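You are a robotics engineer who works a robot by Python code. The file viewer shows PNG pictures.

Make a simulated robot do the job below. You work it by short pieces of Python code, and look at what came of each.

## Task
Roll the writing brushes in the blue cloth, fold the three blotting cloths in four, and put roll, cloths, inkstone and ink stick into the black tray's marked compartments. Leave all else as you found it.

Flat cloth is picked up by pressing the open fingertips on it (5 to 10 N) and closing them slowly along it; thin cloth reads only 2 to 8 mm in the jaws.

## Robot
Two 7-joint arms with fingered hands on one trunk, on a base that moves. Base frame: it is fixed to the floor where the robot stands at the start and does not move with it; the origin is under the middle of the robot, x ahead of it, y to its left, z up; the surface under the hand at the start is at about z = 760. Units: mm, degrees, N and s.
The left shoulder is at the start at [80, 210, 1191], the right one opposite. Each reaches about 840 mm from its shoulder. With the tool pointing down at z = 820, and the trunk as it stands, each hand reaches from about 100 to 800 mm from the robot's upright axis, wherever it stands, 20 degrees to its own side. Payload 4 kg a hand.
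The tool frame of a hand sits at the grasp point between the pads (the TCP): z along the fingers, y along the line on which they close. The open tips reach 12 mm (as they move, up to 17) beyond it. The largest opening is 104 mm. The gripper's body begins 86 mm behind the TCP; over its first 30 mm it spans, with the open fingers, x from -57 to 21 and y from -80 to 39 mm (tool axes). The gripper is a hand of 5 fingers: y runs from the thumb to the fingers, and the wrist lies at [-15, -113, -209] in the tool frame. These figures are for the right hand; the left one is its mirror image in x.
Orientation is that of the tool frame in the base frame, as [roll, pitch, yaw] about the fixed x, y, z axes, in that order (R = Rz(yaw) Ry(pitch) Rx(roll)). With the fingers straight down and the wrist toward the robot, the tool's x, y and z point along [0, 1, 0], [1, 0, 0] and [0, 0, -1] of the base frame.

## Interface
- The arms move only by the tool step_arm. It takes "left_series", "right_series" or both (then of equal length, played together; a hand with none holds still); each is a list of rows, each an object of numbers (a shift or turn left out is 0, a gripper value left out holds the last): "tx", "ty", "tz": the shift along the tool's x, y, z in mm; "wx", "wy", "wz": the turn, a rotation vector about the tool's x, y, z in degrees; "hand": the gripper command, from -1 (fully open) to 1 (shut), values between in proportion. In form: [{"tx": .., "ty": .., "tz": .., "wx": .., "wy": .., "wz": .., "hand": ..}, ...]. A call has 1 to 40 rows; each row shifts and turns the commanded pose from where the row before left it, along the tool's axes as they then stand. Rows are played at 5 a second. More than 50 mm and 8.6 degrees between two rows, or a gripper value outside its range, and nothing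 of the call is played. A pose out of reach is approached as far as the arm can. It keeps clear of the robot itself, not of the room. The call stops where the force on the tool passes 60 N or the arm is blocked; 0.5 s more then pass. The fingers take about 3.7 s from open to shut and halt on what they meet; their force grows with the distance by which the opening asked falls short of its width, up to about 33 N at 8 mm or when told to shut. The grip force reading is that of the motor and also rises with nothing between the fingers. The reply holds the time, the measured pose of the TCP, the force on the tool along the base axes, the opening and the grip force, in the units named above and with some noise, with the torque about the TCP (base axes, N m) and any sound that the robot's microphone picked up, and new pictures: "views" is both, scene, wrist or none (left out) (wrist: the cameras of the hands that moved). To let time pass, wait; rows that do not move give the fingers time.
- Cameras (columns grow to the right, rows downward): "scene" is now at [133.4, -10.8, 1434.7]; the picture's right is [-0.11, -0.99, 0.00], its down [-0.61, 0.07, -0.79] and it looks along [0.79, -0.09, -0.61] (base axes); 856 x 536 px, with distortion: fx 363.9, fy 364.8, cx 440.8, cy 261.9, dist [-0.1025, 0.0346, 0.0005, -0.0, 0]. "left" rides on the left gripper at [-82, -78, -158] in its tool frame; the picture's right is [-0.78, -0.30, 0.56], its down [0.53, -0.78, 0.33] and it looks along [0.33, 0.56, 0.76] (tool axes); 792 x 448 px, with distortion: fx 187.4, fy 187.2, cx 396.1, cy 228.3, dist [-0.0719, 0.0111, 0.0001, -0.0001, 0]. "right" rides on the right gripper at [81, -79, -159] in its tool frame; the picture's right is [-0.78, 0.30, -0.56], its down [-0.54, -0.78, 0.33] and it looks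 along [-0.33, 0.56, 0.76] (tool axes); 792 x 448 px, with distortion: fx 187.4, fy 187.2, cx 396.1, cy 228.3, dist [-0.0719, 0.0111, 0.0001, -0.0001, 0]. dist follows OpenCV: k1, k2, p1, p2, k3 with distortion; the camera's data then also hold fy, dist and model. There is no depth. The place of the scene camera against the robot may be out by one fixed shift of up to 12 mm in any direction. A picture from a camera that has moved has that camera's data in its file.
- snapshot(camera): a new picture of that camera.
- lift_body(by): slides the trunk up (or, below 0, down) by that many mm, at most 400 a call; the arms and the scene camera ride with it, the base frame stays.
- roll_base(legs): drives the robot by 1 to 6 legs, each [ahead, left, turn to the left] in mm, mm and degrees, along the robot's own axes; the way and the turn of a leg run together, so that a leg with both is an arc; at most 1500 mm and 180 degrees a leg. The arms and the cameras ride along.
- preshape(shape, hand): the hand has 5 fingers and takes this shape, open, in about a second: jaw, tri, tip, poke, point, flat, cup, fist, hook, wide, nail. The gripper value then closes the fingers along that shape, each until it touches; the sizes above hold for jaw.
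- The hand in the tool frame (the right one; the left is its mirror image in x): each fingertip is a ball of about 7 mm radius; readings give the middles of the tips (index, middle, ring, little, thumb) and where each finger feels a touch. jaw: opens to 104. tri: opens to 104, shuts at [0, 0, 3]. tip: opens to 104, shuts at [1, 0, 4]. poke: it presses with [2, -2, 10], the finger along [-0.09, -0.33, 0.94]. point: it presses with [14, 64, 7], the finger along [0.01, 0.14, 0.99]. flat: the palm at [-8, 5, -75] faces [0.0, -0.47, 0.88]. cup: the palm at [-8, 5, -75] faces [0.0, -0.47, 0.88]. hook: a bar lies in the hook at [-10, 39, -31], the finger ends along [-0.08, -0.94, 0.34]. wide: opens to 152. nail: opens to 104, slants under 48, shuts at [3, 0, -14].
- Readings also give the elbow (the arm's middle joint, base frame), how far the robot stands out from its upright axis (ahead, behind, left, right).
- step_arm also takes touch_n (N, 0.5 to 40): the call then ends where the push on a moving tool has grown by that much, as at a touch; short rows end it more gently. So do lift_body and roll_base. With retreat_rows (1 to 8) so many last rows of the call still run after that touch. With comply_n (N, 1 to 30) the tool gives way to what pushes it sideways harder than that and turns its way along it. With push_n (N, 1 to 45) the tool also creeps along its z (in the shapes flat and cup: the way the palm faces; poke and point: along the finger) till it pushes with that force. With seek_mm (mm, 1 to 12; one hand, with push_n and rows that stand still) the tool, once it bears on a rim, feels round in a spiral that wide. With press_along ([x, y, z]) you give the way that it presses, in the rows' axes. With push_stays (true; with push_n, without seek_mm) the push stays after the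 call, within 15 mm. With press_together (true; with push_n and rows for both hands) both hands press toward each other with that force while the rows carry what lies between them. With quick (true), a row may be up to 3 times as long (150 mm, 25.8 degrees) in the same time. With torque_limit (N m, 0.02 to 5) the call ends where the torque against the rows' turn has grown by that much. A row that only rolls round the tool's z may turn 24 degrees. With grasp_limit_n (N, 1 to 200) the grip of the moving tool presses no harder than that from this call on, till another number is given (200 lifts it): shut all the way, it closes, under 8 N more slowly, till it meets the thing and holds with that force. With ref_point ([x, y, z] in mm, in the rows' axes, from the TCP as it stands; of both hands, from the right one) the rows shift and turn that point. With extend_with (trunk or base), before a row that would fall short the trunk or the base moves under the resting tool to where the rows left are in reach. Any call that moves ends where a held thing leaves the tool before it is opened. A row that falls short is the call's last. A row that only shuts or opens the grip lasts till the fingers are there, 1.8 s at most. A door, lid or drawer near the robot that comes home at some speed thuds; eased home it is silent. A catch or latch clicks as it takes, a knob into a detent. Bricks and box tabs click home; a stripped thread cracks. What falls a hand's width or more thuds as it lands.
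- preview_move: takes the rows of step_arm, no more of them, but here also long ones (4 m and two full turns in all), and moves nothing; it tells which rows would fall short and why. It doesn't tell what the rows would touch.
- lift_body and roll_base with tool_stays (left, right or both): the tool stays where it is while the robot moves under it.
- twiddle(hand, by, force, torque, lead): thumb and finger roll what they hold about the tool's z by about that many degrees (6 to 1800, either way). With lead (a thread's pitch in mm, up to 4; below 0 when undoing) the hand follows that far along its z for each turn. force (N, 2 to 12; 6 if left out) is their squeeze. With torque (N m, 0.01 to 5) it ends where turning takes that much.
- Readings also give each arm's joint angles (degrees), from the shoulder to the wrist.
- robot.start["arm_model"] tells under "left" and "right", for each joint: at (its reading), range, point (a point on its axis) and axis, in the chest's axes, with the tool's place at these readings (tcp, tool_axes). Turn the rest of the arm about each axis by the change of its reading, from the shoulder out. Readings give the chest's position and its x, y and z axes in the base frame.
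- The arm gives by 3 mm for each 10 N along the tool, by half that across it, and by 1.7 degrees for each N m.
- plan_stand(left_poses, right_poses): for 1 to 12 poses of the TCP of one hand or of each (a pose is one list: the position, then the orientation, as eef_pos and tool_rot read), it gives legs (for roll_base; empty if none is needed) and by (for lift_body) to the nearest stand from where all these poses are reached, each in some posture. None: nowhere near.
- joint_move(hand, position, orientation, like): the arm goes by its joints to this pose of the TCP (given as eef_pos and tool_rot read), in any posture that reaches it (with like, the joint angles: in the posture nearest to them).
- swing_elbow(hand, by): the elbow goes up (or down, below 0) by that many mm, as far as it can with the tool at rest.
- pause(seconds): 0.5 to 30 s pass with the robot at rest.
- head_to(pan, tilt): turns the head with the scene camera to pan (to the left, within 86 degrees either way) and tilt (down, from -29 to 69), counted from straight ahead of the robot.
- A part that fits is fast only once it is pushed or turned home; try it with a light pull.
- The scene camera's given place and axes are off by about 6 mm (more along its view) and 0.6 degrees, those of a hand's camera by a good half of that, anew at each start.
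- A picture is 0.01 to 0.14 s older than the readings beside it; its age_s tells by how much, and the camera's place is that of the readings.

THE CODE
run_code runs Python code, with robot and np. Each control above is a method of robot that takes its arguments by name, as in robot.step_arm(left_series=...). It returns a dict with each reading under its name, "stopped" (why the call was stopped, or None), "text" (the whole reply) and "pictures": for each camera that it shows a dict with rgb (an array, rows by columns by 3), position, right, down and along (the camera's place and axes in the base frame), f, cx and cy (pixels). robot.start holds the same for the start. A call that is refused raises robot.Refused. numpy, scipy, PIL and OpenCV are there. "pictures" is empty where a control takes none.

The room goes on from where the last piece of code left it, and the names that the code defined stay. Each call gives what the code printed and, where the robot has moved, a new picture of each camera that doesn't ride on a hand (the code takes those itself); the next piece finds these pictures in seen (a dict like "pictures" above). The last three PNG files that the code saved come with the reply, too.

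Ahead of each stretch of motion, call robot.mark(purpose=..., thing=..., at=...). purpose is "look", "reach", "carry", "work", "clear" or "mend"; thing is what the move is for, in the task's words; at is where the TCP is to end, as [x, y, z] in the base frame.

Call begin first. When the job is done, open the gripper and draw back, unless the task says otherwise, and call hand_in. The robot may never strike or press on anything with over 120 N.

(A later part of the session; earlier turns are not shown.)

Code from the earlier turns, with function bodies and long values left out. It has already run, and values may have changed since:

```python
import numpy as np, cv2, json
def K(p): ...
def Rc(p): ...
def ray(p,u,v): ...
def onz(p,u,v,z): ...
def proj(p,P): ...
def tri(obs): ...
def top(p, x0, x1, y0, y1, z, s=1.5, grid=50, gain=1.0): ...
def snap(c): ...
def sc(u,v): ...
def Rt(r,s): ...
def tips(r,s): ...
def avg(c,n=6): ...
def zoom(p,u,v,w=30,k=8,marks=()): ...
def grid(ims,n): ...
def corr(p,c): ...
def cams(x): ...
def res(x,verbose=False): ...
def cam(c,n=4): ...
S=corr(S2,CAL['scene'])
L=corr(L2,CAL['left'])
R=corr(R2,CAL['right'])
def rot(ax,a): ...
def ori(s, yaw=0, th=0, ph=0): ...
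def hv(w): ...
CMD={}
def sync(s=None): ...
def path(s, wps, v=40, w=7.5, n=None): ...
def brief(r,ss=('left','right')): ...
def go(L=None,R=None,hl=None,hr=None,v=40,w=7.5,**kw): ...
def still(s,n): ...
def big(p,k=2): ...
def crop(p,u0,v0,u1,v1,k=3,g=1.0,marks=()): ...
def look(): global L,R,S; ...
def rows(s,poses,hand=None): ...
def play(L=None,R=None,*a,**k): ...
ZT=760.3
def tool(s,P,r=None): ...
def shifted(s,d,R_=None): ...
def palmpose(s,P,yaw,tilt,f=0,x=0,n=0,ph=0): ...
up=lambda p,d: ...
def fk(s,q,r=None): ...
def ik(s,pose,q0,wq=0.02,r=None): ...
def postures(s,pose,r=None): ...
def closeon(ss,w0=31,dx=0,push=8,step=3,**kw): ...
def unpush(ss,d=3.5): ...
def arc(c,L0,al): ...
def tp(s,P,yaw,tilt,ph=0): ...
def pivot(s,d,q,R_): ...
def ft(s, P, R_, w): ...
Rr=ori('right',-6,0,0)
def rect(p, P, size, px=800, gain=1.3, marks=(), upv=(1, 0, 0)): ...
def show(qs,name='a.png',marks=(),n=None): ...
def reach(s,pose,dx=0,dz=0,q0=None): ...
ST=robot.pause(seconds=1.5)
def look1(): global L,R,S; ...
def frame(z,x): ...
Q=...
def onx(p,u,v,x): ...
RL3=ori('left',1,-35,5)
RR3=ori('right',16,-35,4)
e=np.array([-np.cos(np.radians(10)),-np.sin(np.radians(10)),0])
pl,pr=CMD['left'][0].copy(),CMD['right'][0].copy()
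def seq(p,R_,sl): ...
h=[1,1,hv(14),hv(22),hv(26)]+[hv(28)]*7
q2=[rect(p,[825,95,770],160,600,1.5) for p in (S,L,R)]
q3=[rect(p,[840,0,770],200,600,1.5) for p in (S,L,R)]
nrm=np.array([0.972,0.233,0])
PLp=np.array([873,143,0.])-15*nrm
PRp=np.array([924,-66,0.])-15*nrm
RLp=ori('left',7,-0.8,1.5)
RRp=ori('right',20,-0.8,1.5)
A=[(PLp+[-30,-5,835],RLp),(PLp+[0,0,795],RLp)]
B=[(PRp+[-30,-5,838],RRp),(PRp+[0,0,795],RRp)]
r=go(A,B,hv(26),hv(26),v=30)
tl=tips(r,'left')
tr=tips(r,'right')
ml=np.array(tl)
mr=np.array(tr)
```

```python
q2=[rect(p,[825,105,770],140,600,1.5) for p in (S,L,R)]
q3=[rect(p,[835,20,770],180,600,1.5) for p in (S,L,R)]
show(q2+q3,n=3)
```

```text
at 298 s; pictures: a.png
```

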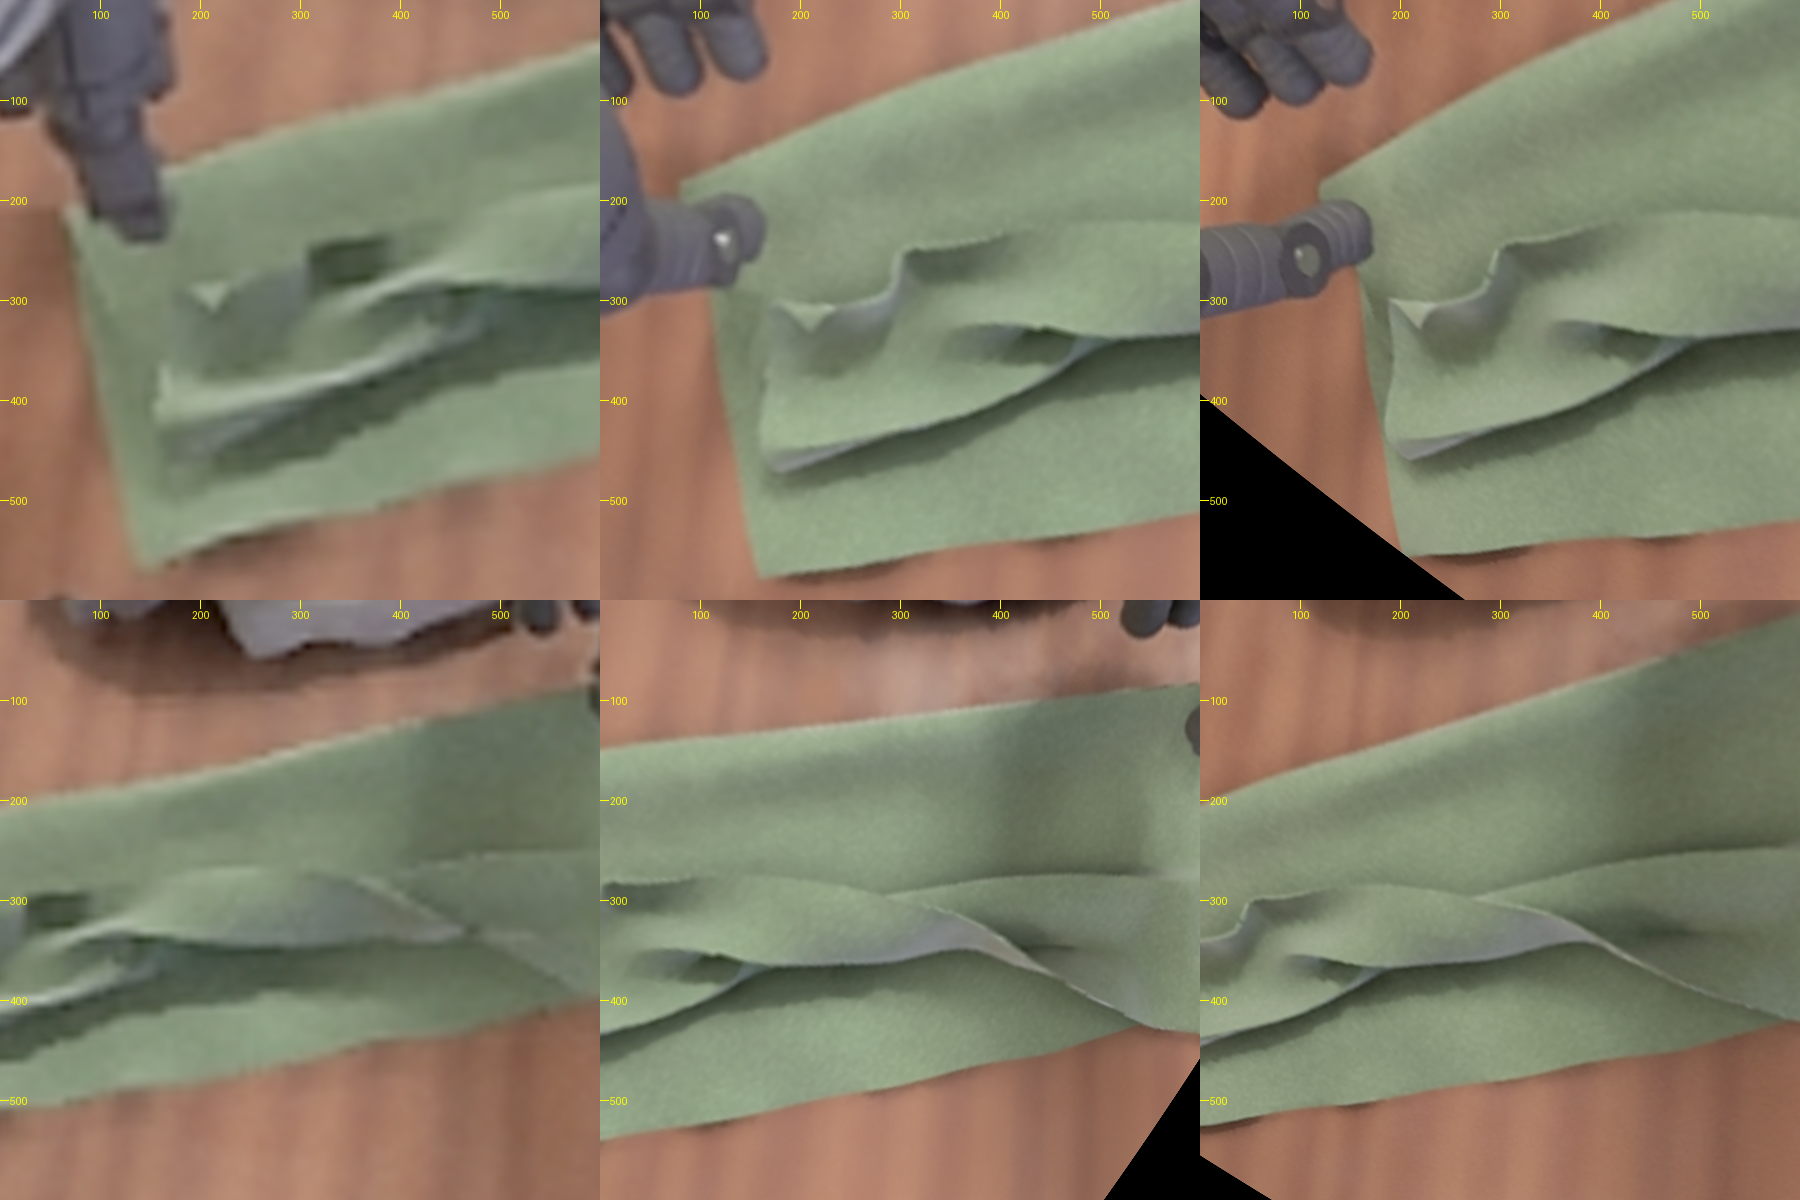

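```python
for nm,pts in dict(tip=((212,310),(213,330),(220,330)),wave=((305,245),(303,250),(300,248)),fl=((178,282),(175,303),(190,298)),hinge=((190,458),(180,472),(210,460)),cross=((470,300),(485,340),(485,340)),bc=((148,570),(160,577),(205,555)),fc=((65,205),(80,183),(120,183))).items():
    P,e=tri([(q,u,v) for q,(u,v) in zip(q2,pts)]);print(nm,P.round(1),e)
P,e=tri([(q3[0],340,278),(q3[1],345,310),(q3[2],350,315)]);print(P,e)
grid([top(p,720,980,-140,210,772,1.9,gain=1.3) for p in (S,L,R)],3).save('a.png')
```

```text
tip [818.  123.4 777.7] [0.9, 0.5, 0.7]
wave [836.3 102.4 774.9] [0.7, 0.8, 0.8]
fl [825.2 131.3 780.1] [1.1, 1.6, 1.3]
hinge [785.6 132.8 768.3] [2.1, 1.8, 0.9]
cross [815.1  62.1 771.1] [3.3, 1.3, 3.7]
bc [760.6 142.1 760.2] [0.3, 1.1, 0.8]
fc [858.  161.3 774. ] [1.2, 1.2, 0.9]
[829.9934057    6.35311226 782.11211754] [2.3, 2.6, 3.8]
at 298 s; pictures: a.png
```

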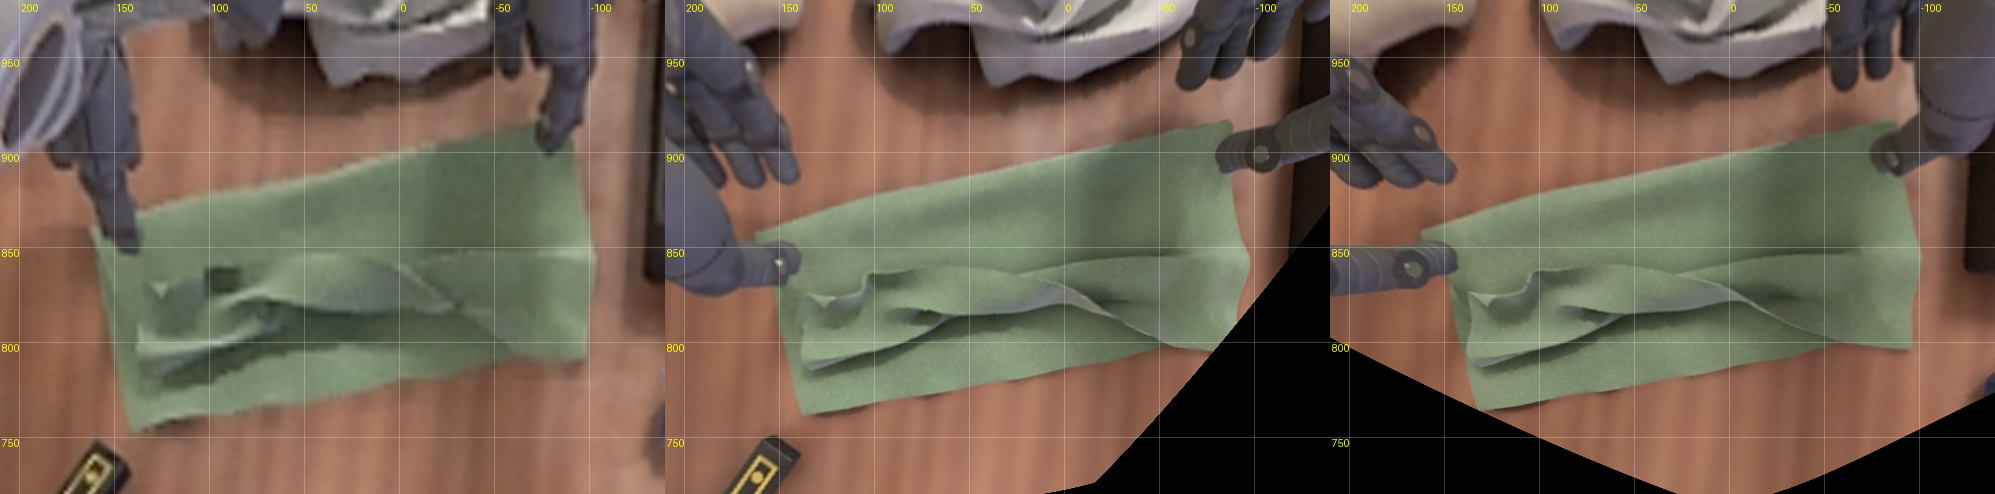

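```python
Rh=ori('left',10,8,1.5)
def at_f(Pf,Rm,w): # TCP so that the index/middle tip midpoint is at Pf
    return np.array(Pf,float)-Rm@np.array([2,w/2+7,3.6])
p1=at_f([849,120,785],Rh,48);p2=at_f([846,119,773.5],Rh,48);p3=at_f([826,116,773],Rh,48)
robot.mark(purpose='mend',thing='green blotting cloth',at=p3.round().tolist())
A=[(p1+[2,2,3],Rh),(p2,Rh),(p3,Rh)]
P=path('left',A[:1],v=14,w=4)+[(p1+(p2-p1)*.4,Rh),(p2+[0,0,2],Rh),(p2,Rh)]+[(p2+(p3-p2)*t,Rh) for t in (.3,.65,1)]
r=play(P,None,hv(48));look();print(np.round(tips(r,'left')))
show([rect(p,[825,105,775],150,600,1.5) for p in (S,L,R)])
```

```text
t 300.5 stopped: None
  left [798.4, 110.8, 780.6] [-172.4, 1.2, 100.1] F [0.5, 1.3, -1.0] open 46.2 grip 0.1 j [31, 48, -74, 75, 24, -71, 52] elb [480.0, 309.0, 983.0]
  | left joints allow a turn about the tool's z of: [110.0, -90.0]
[[829. 110. 773.]
 [826. 127. 772.]
 [824. 143. 776.]
 [824. 159. 788.]
 [768. 105. 781.]]
at 300 s; pictures: scene, a.png
```

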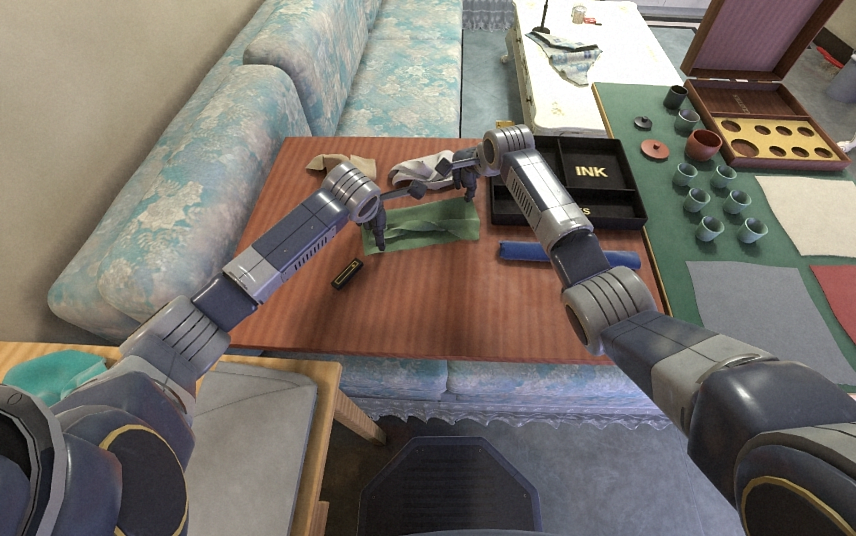

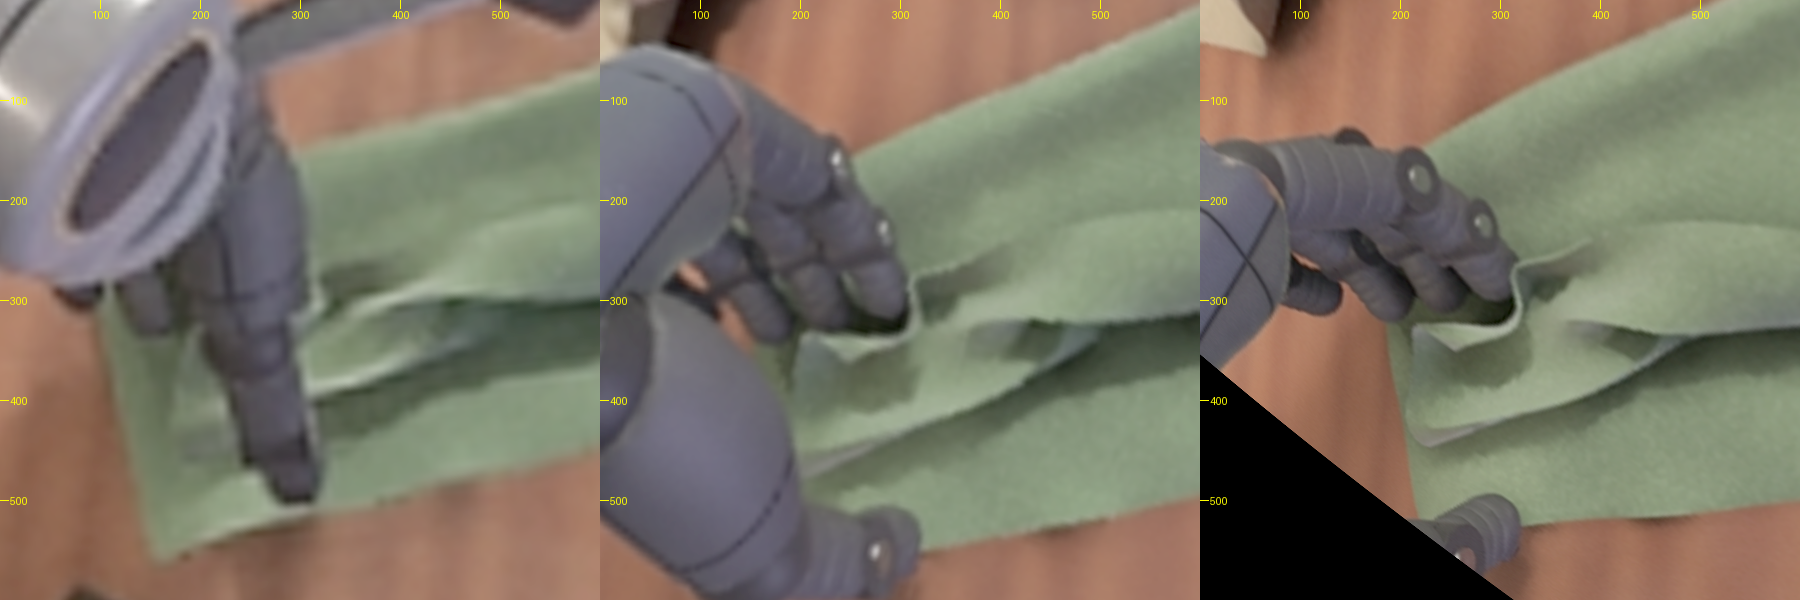

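```python
ws=[42,36,30,24,18,12,6,0,0,0]
P=[]
for i,w in enumerate(ws):
    t=min(1,(i+1)/8);p=at_f([826-14*t,116-1*t,773+4*t],Rh,w);P.append((p,Rh))
r=play(P,None,[hv(w) for w in ws[:-2]]+[1,1]);look();print(np.round(tips(r,'left')))
show([rect(p,[825,105,775],150,600,1.5) for p in (S,L,R)])
```

```text
t 302.9 stopped: None
  left [807.9, 114.0, 781.9] [-172.4, 1.2, 100.1] F [0.2, 0.9, -0.2] open 0.0 grip 11.8 j [30, 49, -73, 73, 25, -70, 50] elb [486.0, 308.0, 987.0]
  | left_mean force: [0.05, 1.0, -0.06]
  | right_mean force: [0.61, -1.26, 1.02]
  | left joints allow a turn about the tool's z of: [100.0, -90.0]
[[812. 109. 779.]
 [807. 124. 777.]
 [803. 141. 782.]
 [803. 157. 793.]
 [798. 112. 780.]]
at 304 s; pictures: scene, a.png
```

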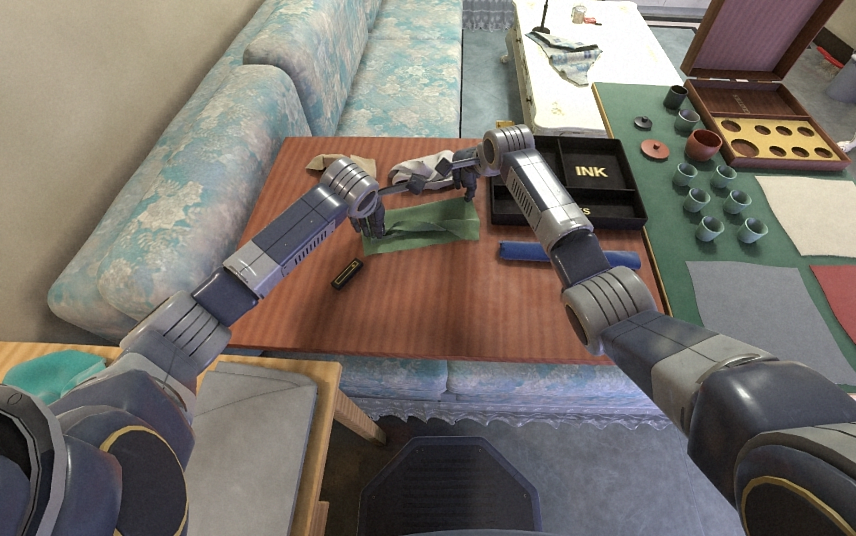

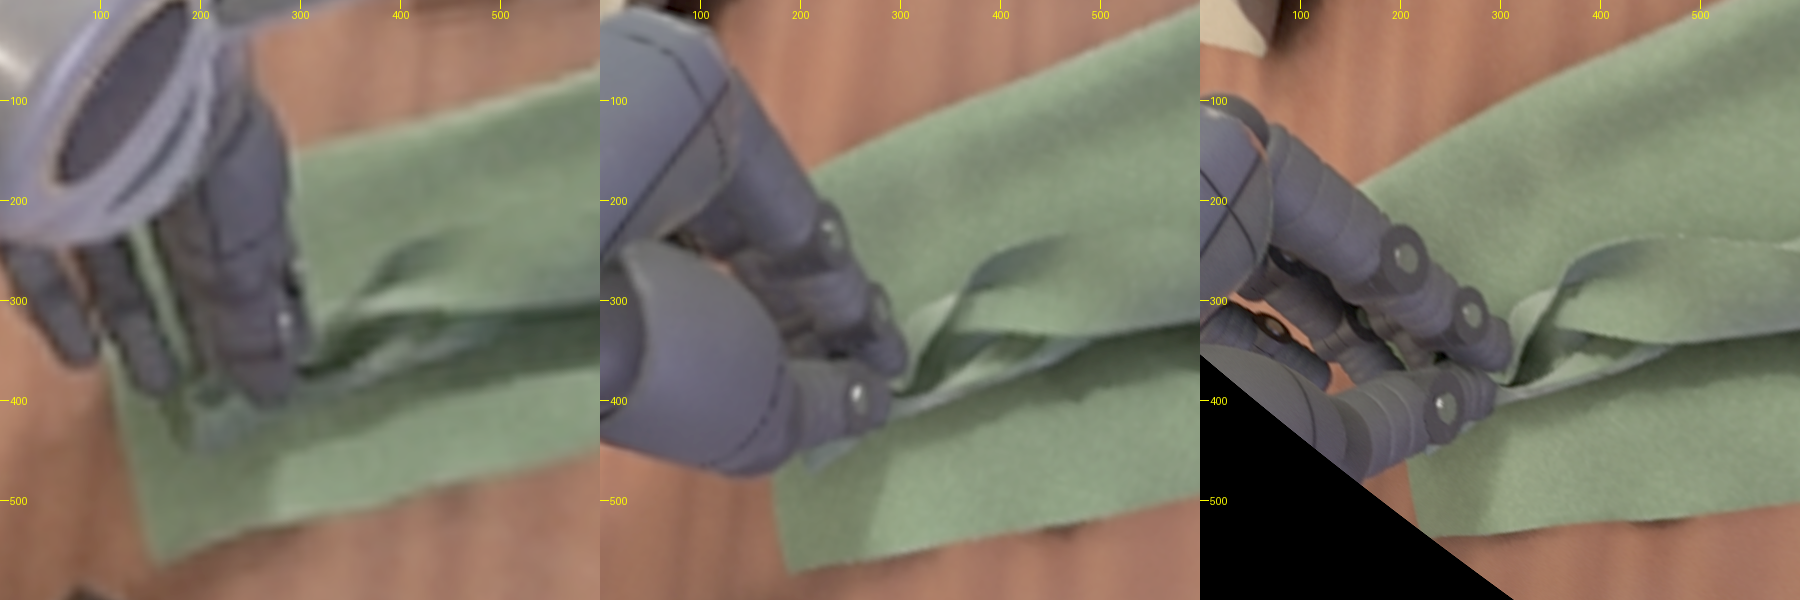

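```python
Rm=ori('left',8,-12,3);Rn=ori('left',6,-28,4)
robot.mark(purpose='mend',thing='green blotting cloth',at=[862,130,858])
r=go([([818,118,820],Rm),([862,130,858],Rn)],None,v=18,w=6);look()
show([rect(p,[850,60,800],300,600,1.5) for p in (S,L,R)])
```

```text
t 306.0 stopped: None
  left [863.1, 131.1, 858.2] [151.7, 3.3, 93.9] F [1.6, 0.4, 0.0] open 0.0 grip 12.0 j [44, 41, -81, 86, -11, -47, 63] elb [428.0, 329.0, 958.0]
  | left joints allow a turn about the tool's z of: [340.0, -160.0]
at 306 s; pictures: scene, a.png
```

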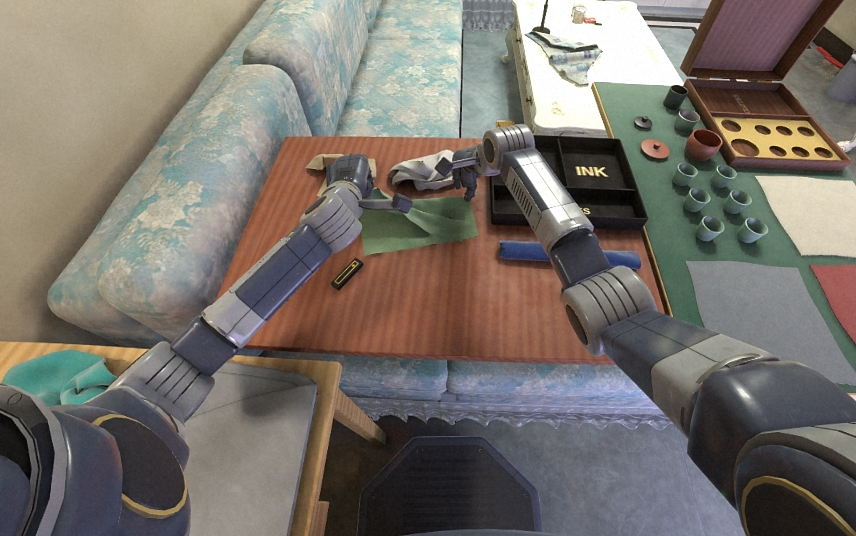

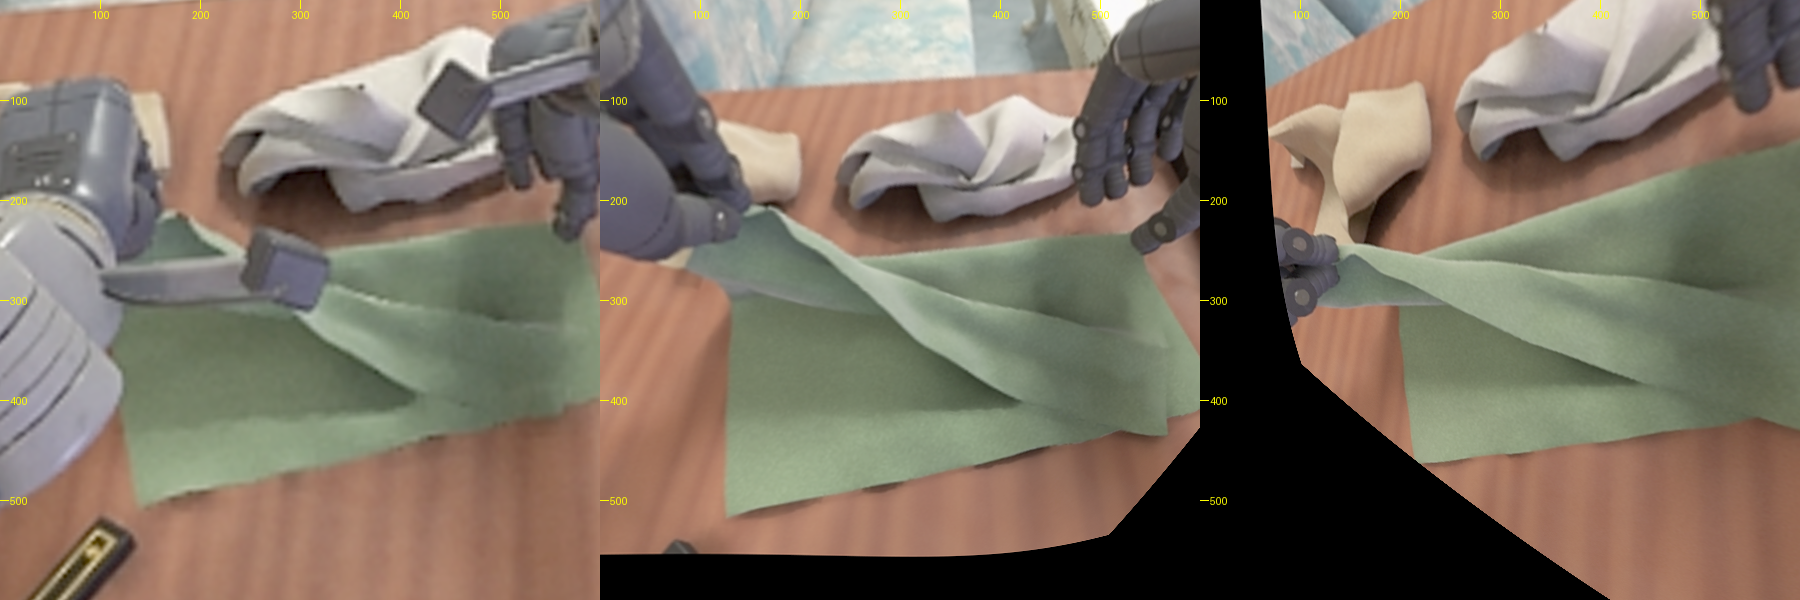

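```python
Ro=ori('left',9,-36,3)
robot.mark(purpose='mend',thing='green blotting cloth',at=[785,125,777])
r=go([([835,128,842],Rn),([805,126,812],Ro),([785,125,778],Ro)],None,v=16,w=6);look()
grid([top(p,720,980,-140,210,766,1.9,gain=1.3) for p in (S,L,R)],3).save('a.png')
show([rect(p,[830,40,775],320,600,1.5) for p in (S,L,R)],'b.png');print(np.round(tips(r,'left')))
```

```text
t 308.8 stopped: None
  left [786.5, 127.0, 777.8] [143.9, 2.3, 97.0] F [2.0, 0.2, 2.9] open 0.0 grip 11.9 j [74, 15, -104, 86, -56, -35, 81] elb [306.0, 265.0, 899.0]
  | left joints allow a turn about the tool's z of: [330.0, -280.0]
[[792. 121. 775.]
 [788. 138. 774.]
 [783. 155. 776.]
 [776. 169. 787.]
 [783. 127. 771.]]
at 309 s; pictures: scene, a.png, b.png
```

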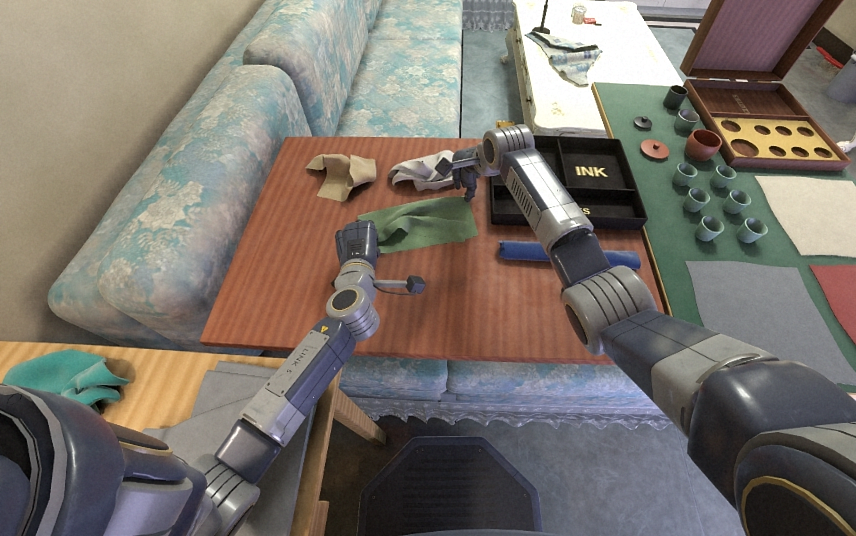

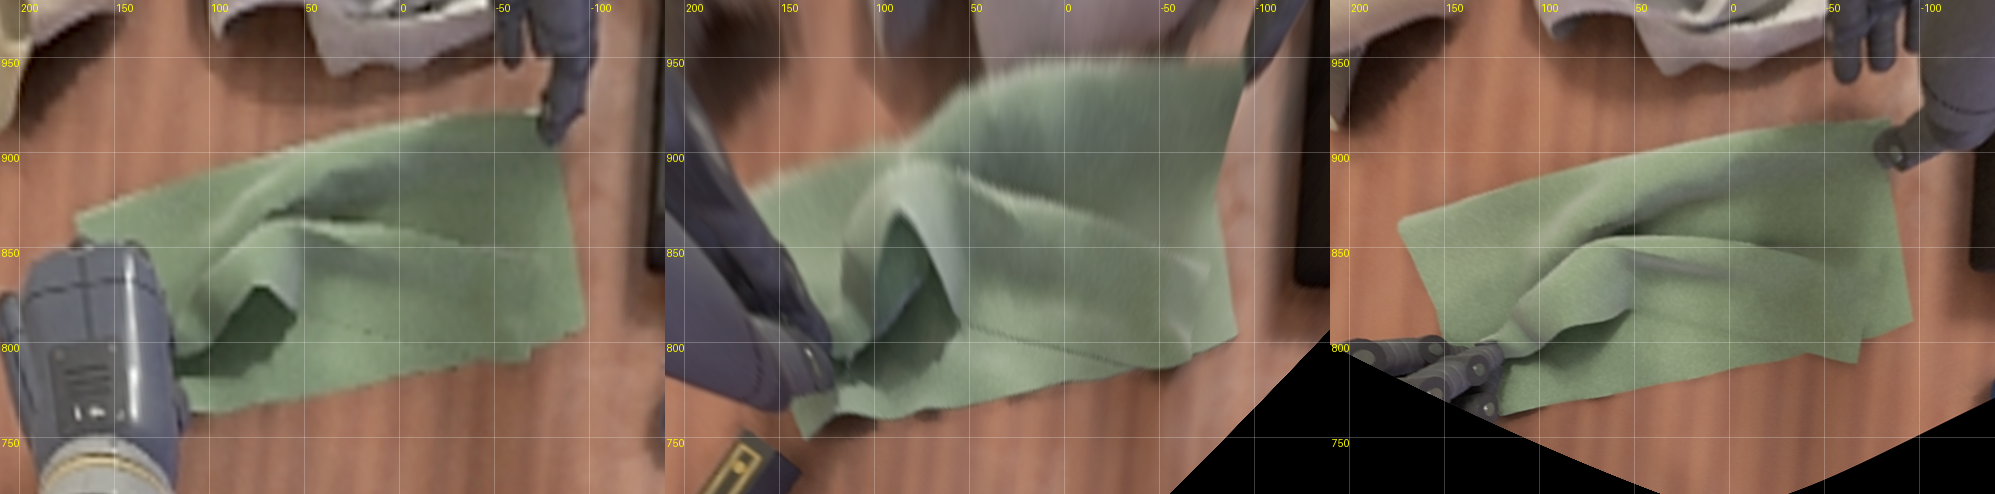

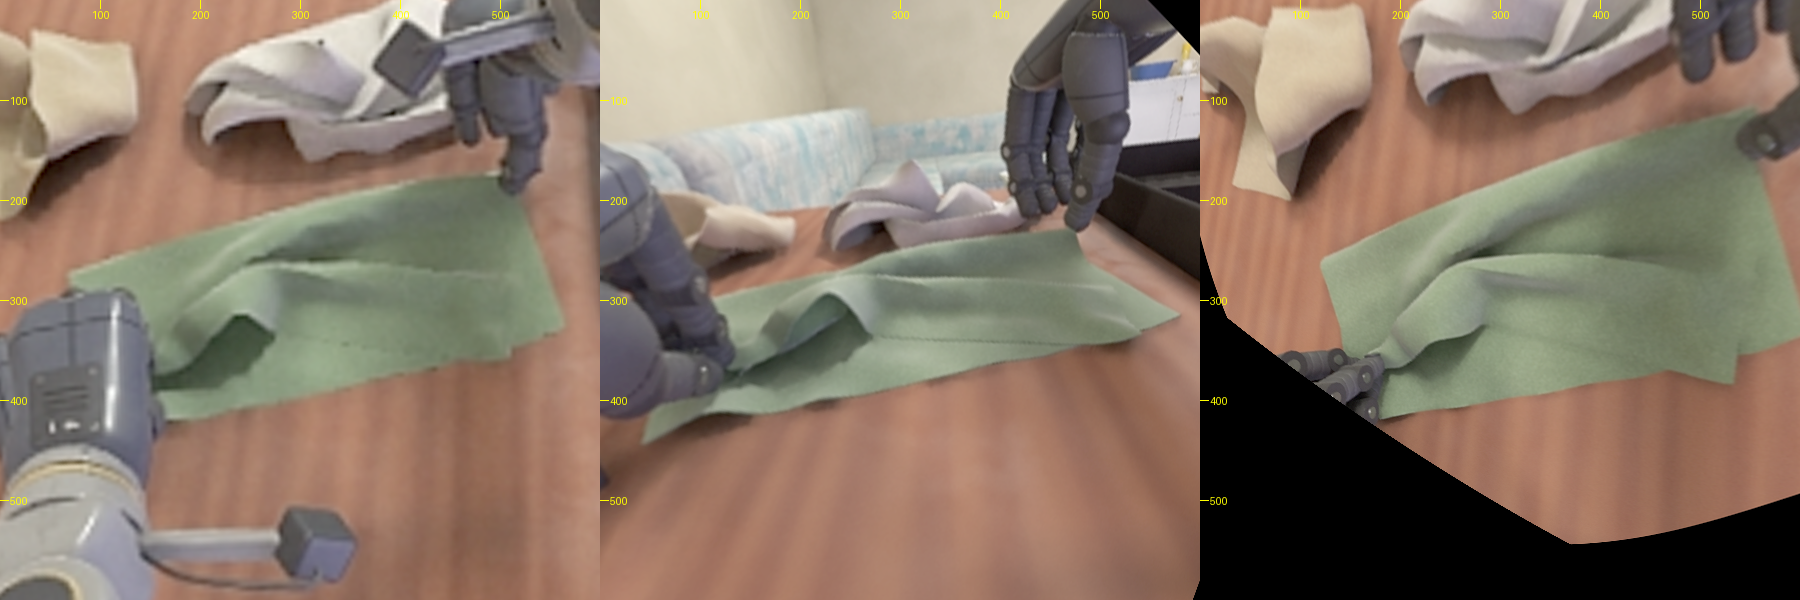

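```python
Rs=ori('right',12,8,-10)
idx=np.array([6,14,4.])
def at_i(P,Rm): return np.array(P,float)-Rm@idx
pa=at_i([801,-56,790],Rs);pb=at_i([801,-56,772.5],Rs)
robot.mark(purpose='mend',thing='green blotting cloth',at=pb.round().tolist())
r=go([shifted('left',[0,0,-2])],[((CMD['right'][0]+pa)/2+[0,0,12],ori('right',16,4,-4)),(pa,Rs),(pb,Rs)],None,hv(14),v=22,w=5)
r=play(None,still('right',3),None,hv(14),push_n=3);look();print(np.round(tips(r,'right'),1))
show([rect(p,[800,-50,770],160,600,1.5) for p in (S,L,R)],'b.png')
```

```text
t 311.0 stopped: None
  left [786.4, 127.2, 777.2] [143.9, 2.3, 97.0] F [1.7, -0.1, 4.7] open 0.0 grip 12.2 j [74, 15, -103, 86, -56, -35, 81] elb [306.0, 265.0, 899.0]
  right [788.1, -63.9, 779.9] [-171.8, 10.0, 103.4] F [1.1, 0.0, 1.1] open 13.2 grip 0.2 j [-8, 36, -27, 68, -3, -76, 19] elb [461.0, -227.0, 932.0]
  | left joints allow a turn about the tool's z of: [330.0, -280.0]
  | right joints allow a turn about the tool's z of: [80.0, -90.0]
t 312.0 stopped: None
  right [787.9, -64.3, 778.0] [-171.8, 9.9, 103.4] F [1.1, -0.5, 1.1] open 13.2 grip 0.2 j [-8, 35, -27, 68, -3, -76, 19] elb [460.0, -228.0, 932.0]
  | left_mean force: [1.74, 0.03, 4.77]
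  | right_mean force: [1.24, -0.38, 0.99]
  | right joints allow a turn about the tool's z of: [80.0, -90.0]
[[800.  -56.3 771.3]
 [804.1 -72.5 773.7]
 [808.5 -87.7 780.5]
 [815.  -99.9 794.5]
 [773.2 -67.8 777.4]]
at 313 s; pictures: scene, b.png
```

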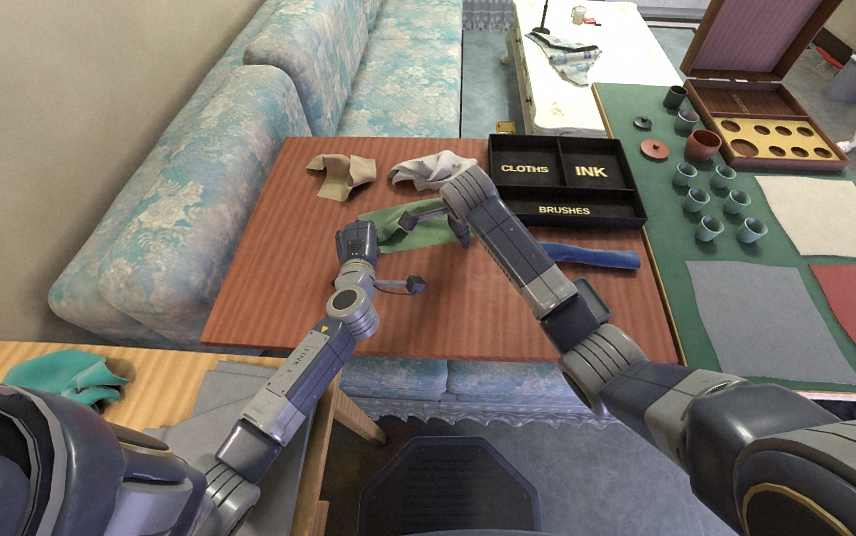

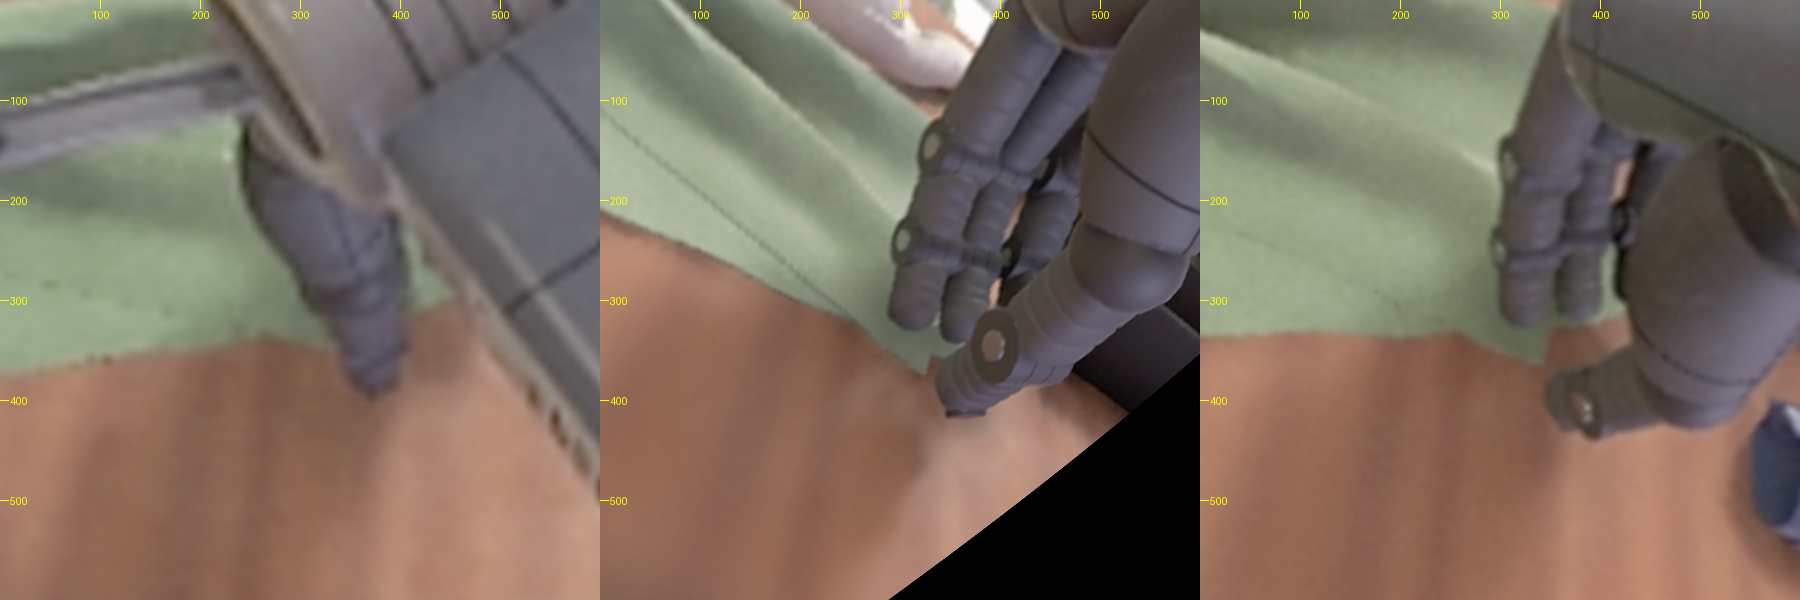

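```python
P=[]
for t,z in ((0,769.8),(0,769),(.15,769),(.35,769),(.55,769),(.75,769),(.9,769),(1,769)):
    Rm=ori('right',12+8*t,8,-10);P.append((at_i([800+16*t**1.5,-56-29*t,z],Rm),Rm))
r=play(None,P,None,hv(14));look();print(np.round(tips(r,'right'),1))
grid([top(p,720,980,-140,210,766,1.9,gain=1.3) for p in (S,L,R)],3).save('a.png')
show([rect(p,[830,30,775],320,600,1.5) for p in (S,L,R)],'b.png')
```

```text
t 314.9 stopped: None
  right [805.1, -94.0, 776.1] [-171.6, 9.9, 111.6] F [-0.2, 1.9, 1.1] open 14.0 grip 0.0 j [-3, 36, -27, 67, 3, -72, 4] elb [461.0, -242.0, 932.0]
  | right_touch: [-, -, -, [-44.3, 15.4, -11.0], -]
  | right joints allow a turn about the tool's z of: [90.0, -80.0]
[[ 815.9  -84.3  769.4]
 [ 822.3  -99.8  771.8]
 [ 828.8 -114.2  778.5]
 [ 836.3 -124.   793.1]
 [ 791.   -99.6  775.6]]
at 315 s; pictures: scene, a.png, b.png
```

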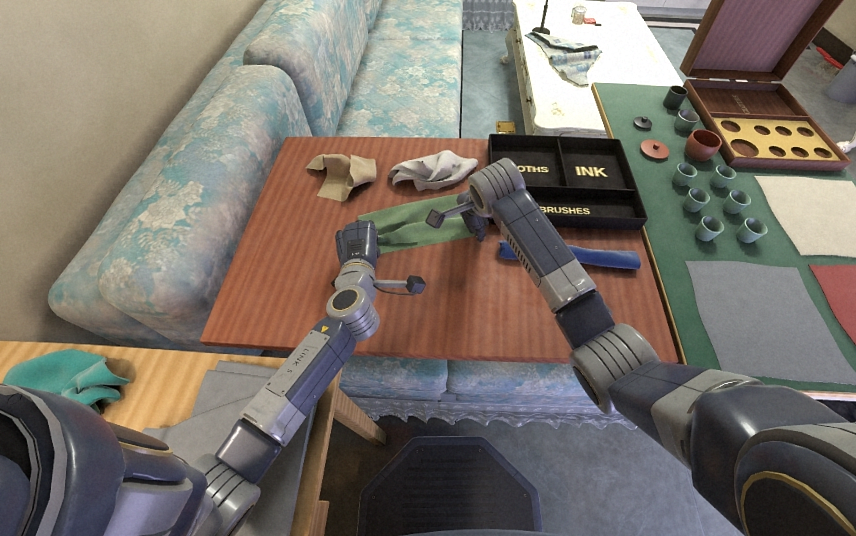

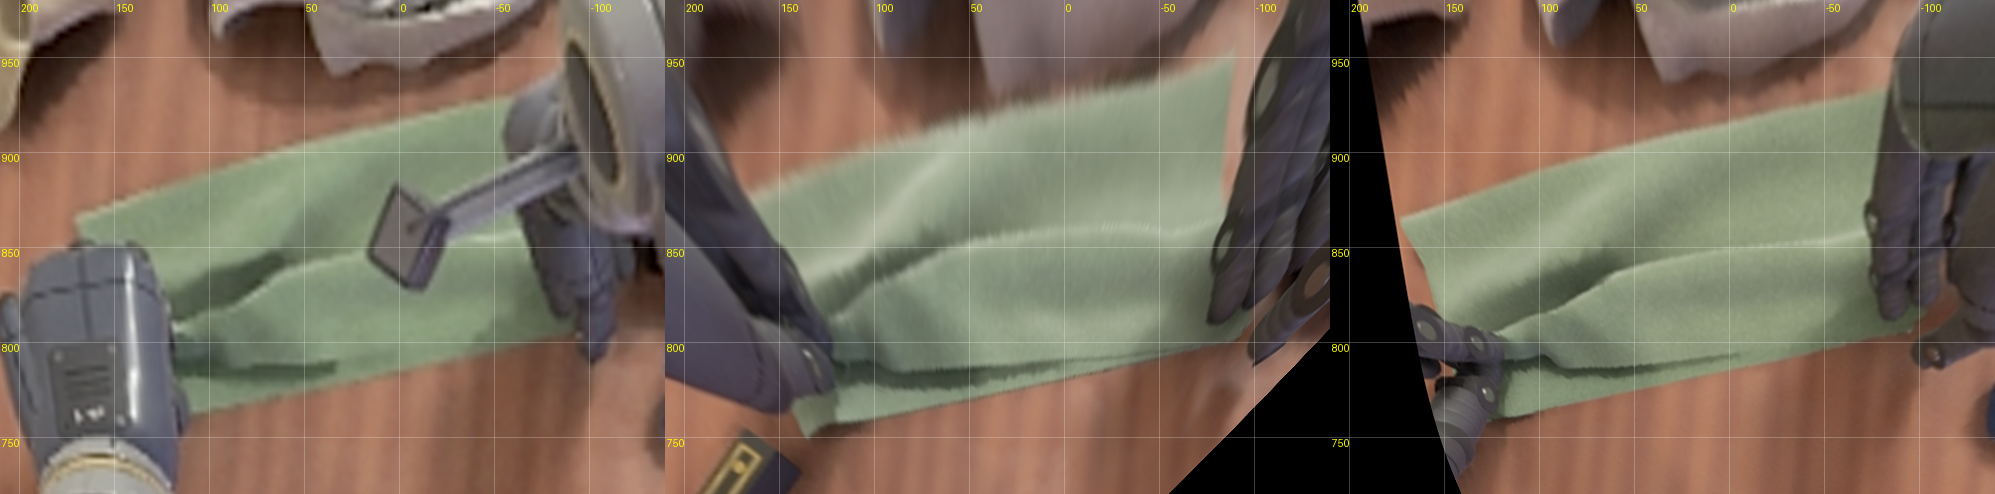

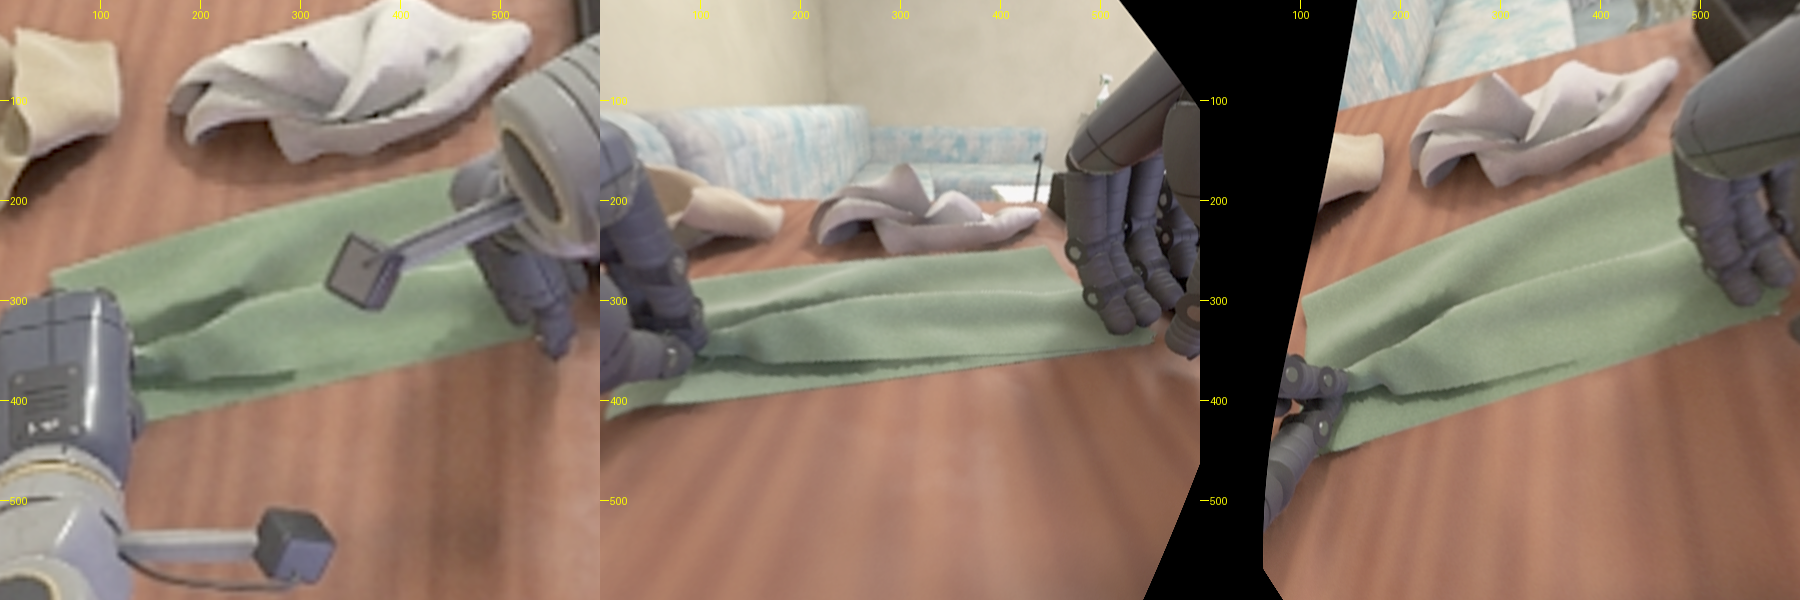

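```python
pl=np.array(ST['left_eef_pos']);pr=CMD['right'][0].copy()
robot.mark(purpose='clear',thing='green blotting cloth',at=[745,118,815])
P=[(pl+e*a+[0,0,z],Ro) for a,z in ((0,2),(6,2),(13,1.5),(15,2),(16,4),(20,5),(28,7),(36,16),(42,34))]
h=[1,1,1,hv(8),hv(16),hv(20),hv(22),hv(24),hv(28)]
Rr=CMD['right'][1]
Q=still('right',4)+[(pr+d,Rr) for d in ([-1,1,4],[-4,3,14],[-8,4,30],[-12,2,48],[-14,-4,66])]
r=play(P,Q,h,hv(14))
Rc=ori('left',-77,-0.8,1.5)
robot.mark(purpose='reach',thing='green blotting cloth',at=[842,32,825])
r=go([([765,105,850],ori('left',-12,-25,3)),([842,32,828],Rc)],[([790,-150,885],ori('right',25,-10,0)),([775,-215,900],ori('right',35,-25,0))],hv(76),hv(30),v=35);look()
grid([top(p,720,980,-140,210,765,1.9,gain=1.3) for p in (S,L,R)],3).save('a.png')
show([rect(p,[840,30,770],330,600,1.5) for p in (S,L,R)],'b.png')
```

```text
Traceback (most recent call last):
  File "code104", line 3, in <module>
    P=[(pl+e*a+[0,0,z],Ro) for a,z in ((0,2),(6,2),(13,1.5),(15,2),(16,4),(20,5),(28,7),(36,16),(42,34))]
        ~~^~~~
ValueError: operands could not be broadcast together with shapes (3,) (0,)
at 315 s; pictures: none, as the robot has not moved
```

```python
ee=np.array([-np.cos(np.radians(10)),-np.sin(np.radians(10)),0])
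pl=np.array(ST['left_eef_pos']);pr=CMD['right'][0].copy()
robot.mark(purpose='clear',thing='green blotting cloth',at=[745,118,815])
P=[(pl+ee*a+[0,0,z],Ro) for a,z in ((0,2),(6,2),(13,1.5),(15,2),(16,4),(20,5),(28,7),(36,16),(42,34))]
h=[1,1,1,hv(8),hv(16),hv(20),hv(22),hv(24),hv(28)]
Rr=CMD['right'][1]
Q=still('right',4)+[(pr+d,Rr) for d in ([-1,1,4],[-4,3,14],[-8,4,30],[-12,2,48],[-14,-4,66])]
r=play(P,Q,h,hv(14))
Rc=ori('left',-77,-0.8,1.5)
robot.mark(purpose='reach',thing='green blotting cloth',at=[842,32,825])
r=go([([765,105,850],ori('left',-12,-25,3)),([842,32,828],Rc)],[([790,-150,885],ori('right',25,-10,0)),([775,-215,900],ori('right',35,-25,0))],hv(76),hv(30),v=35);look()
grid([top(p,720,980,-140,210,765,1.9,gain=1.3) for p in (S,L,R)],3).save('a.png')
show([rect(p,[840,30,770],330,600,1.5) for p in (S,L,R)],'b.png')
```

```text
t 318.0 stopped: None
  left [746.3, 121.7, 810.8] [144.0, 2.3, 97.0] F [2.4, -0.1, -0.4] open 29.2 grip 0.1 j [85, 22, -122, 98, -51, -45, 80] elb [296.0, 304.0, 913.0]
  right [791.4, -98.9, 841.8] [-171.6, 9.9, 111.5] F [0.2, 0.2, 0.6] open 14.2 grip 0.1 j [-2, 37, -26, 78, 4, -84, 3] elb [469.0, -244.0, 937.0]
  | left joints allow a turn about the tool's z of: [330.0, -100.0]
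  | right joints allow a turn about the tool's z of: [110.0, -100.0]
t 322.5 stopped: None
  left [842.9, 33.7, 828.4] [179.3, 1.3, 12.8] F [1.1, 0.7, -0.4] open 74.8 grip 0.2 j [9, 90, -144, 39, 2, 50, 92] elb [596.0, 237.0, 1202.0]
  right [775.5, -215.0, 899.2] [155.0, -0.3, 125.0] F [0.8, 0.7, 2.6] open 29.4 grip 0.1 j [25, 18, -11, 97, 48, -71, -46] elb [369.0, -277.0, 897.0]
  | left joints allow a turn about the tool's z of: [20.0, -30.0]
  | right joints allow a turn about the tool's z of: [250.0, -170.0]
Traceback (most recent call last):
  File "code105", line 11, in <module>
    r=go([([765,105,850],ori('left',-12,-25,3)),([842,32,828],Rc)],[([790,-150,885],ori('right',25,-10,0)),([775,-215,900],ori('right',35,-25,0))],hv(76),hv(30),v=35);look()
                                                                                                                                                                       ~~~~^^
  File "code10", line 17, in look
    S=cam('scene');L=cam('left');R=cam('right')
  File "code8", line 3, in cam
    def cam(c,n=4): return corr(avg(c,n),CAL[c])
                           ~~~~^^^^^^^^^^^^^^^^^
  File "code7", line 22, in corr
    q=dict(p);R=Rc(p);q['position']=np.array(p['position'])+R.T@c[:3]
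                ~~^^^
TypeError: 'numpy.ndarray' object is not callable
at 323 s; pictures: scene
```

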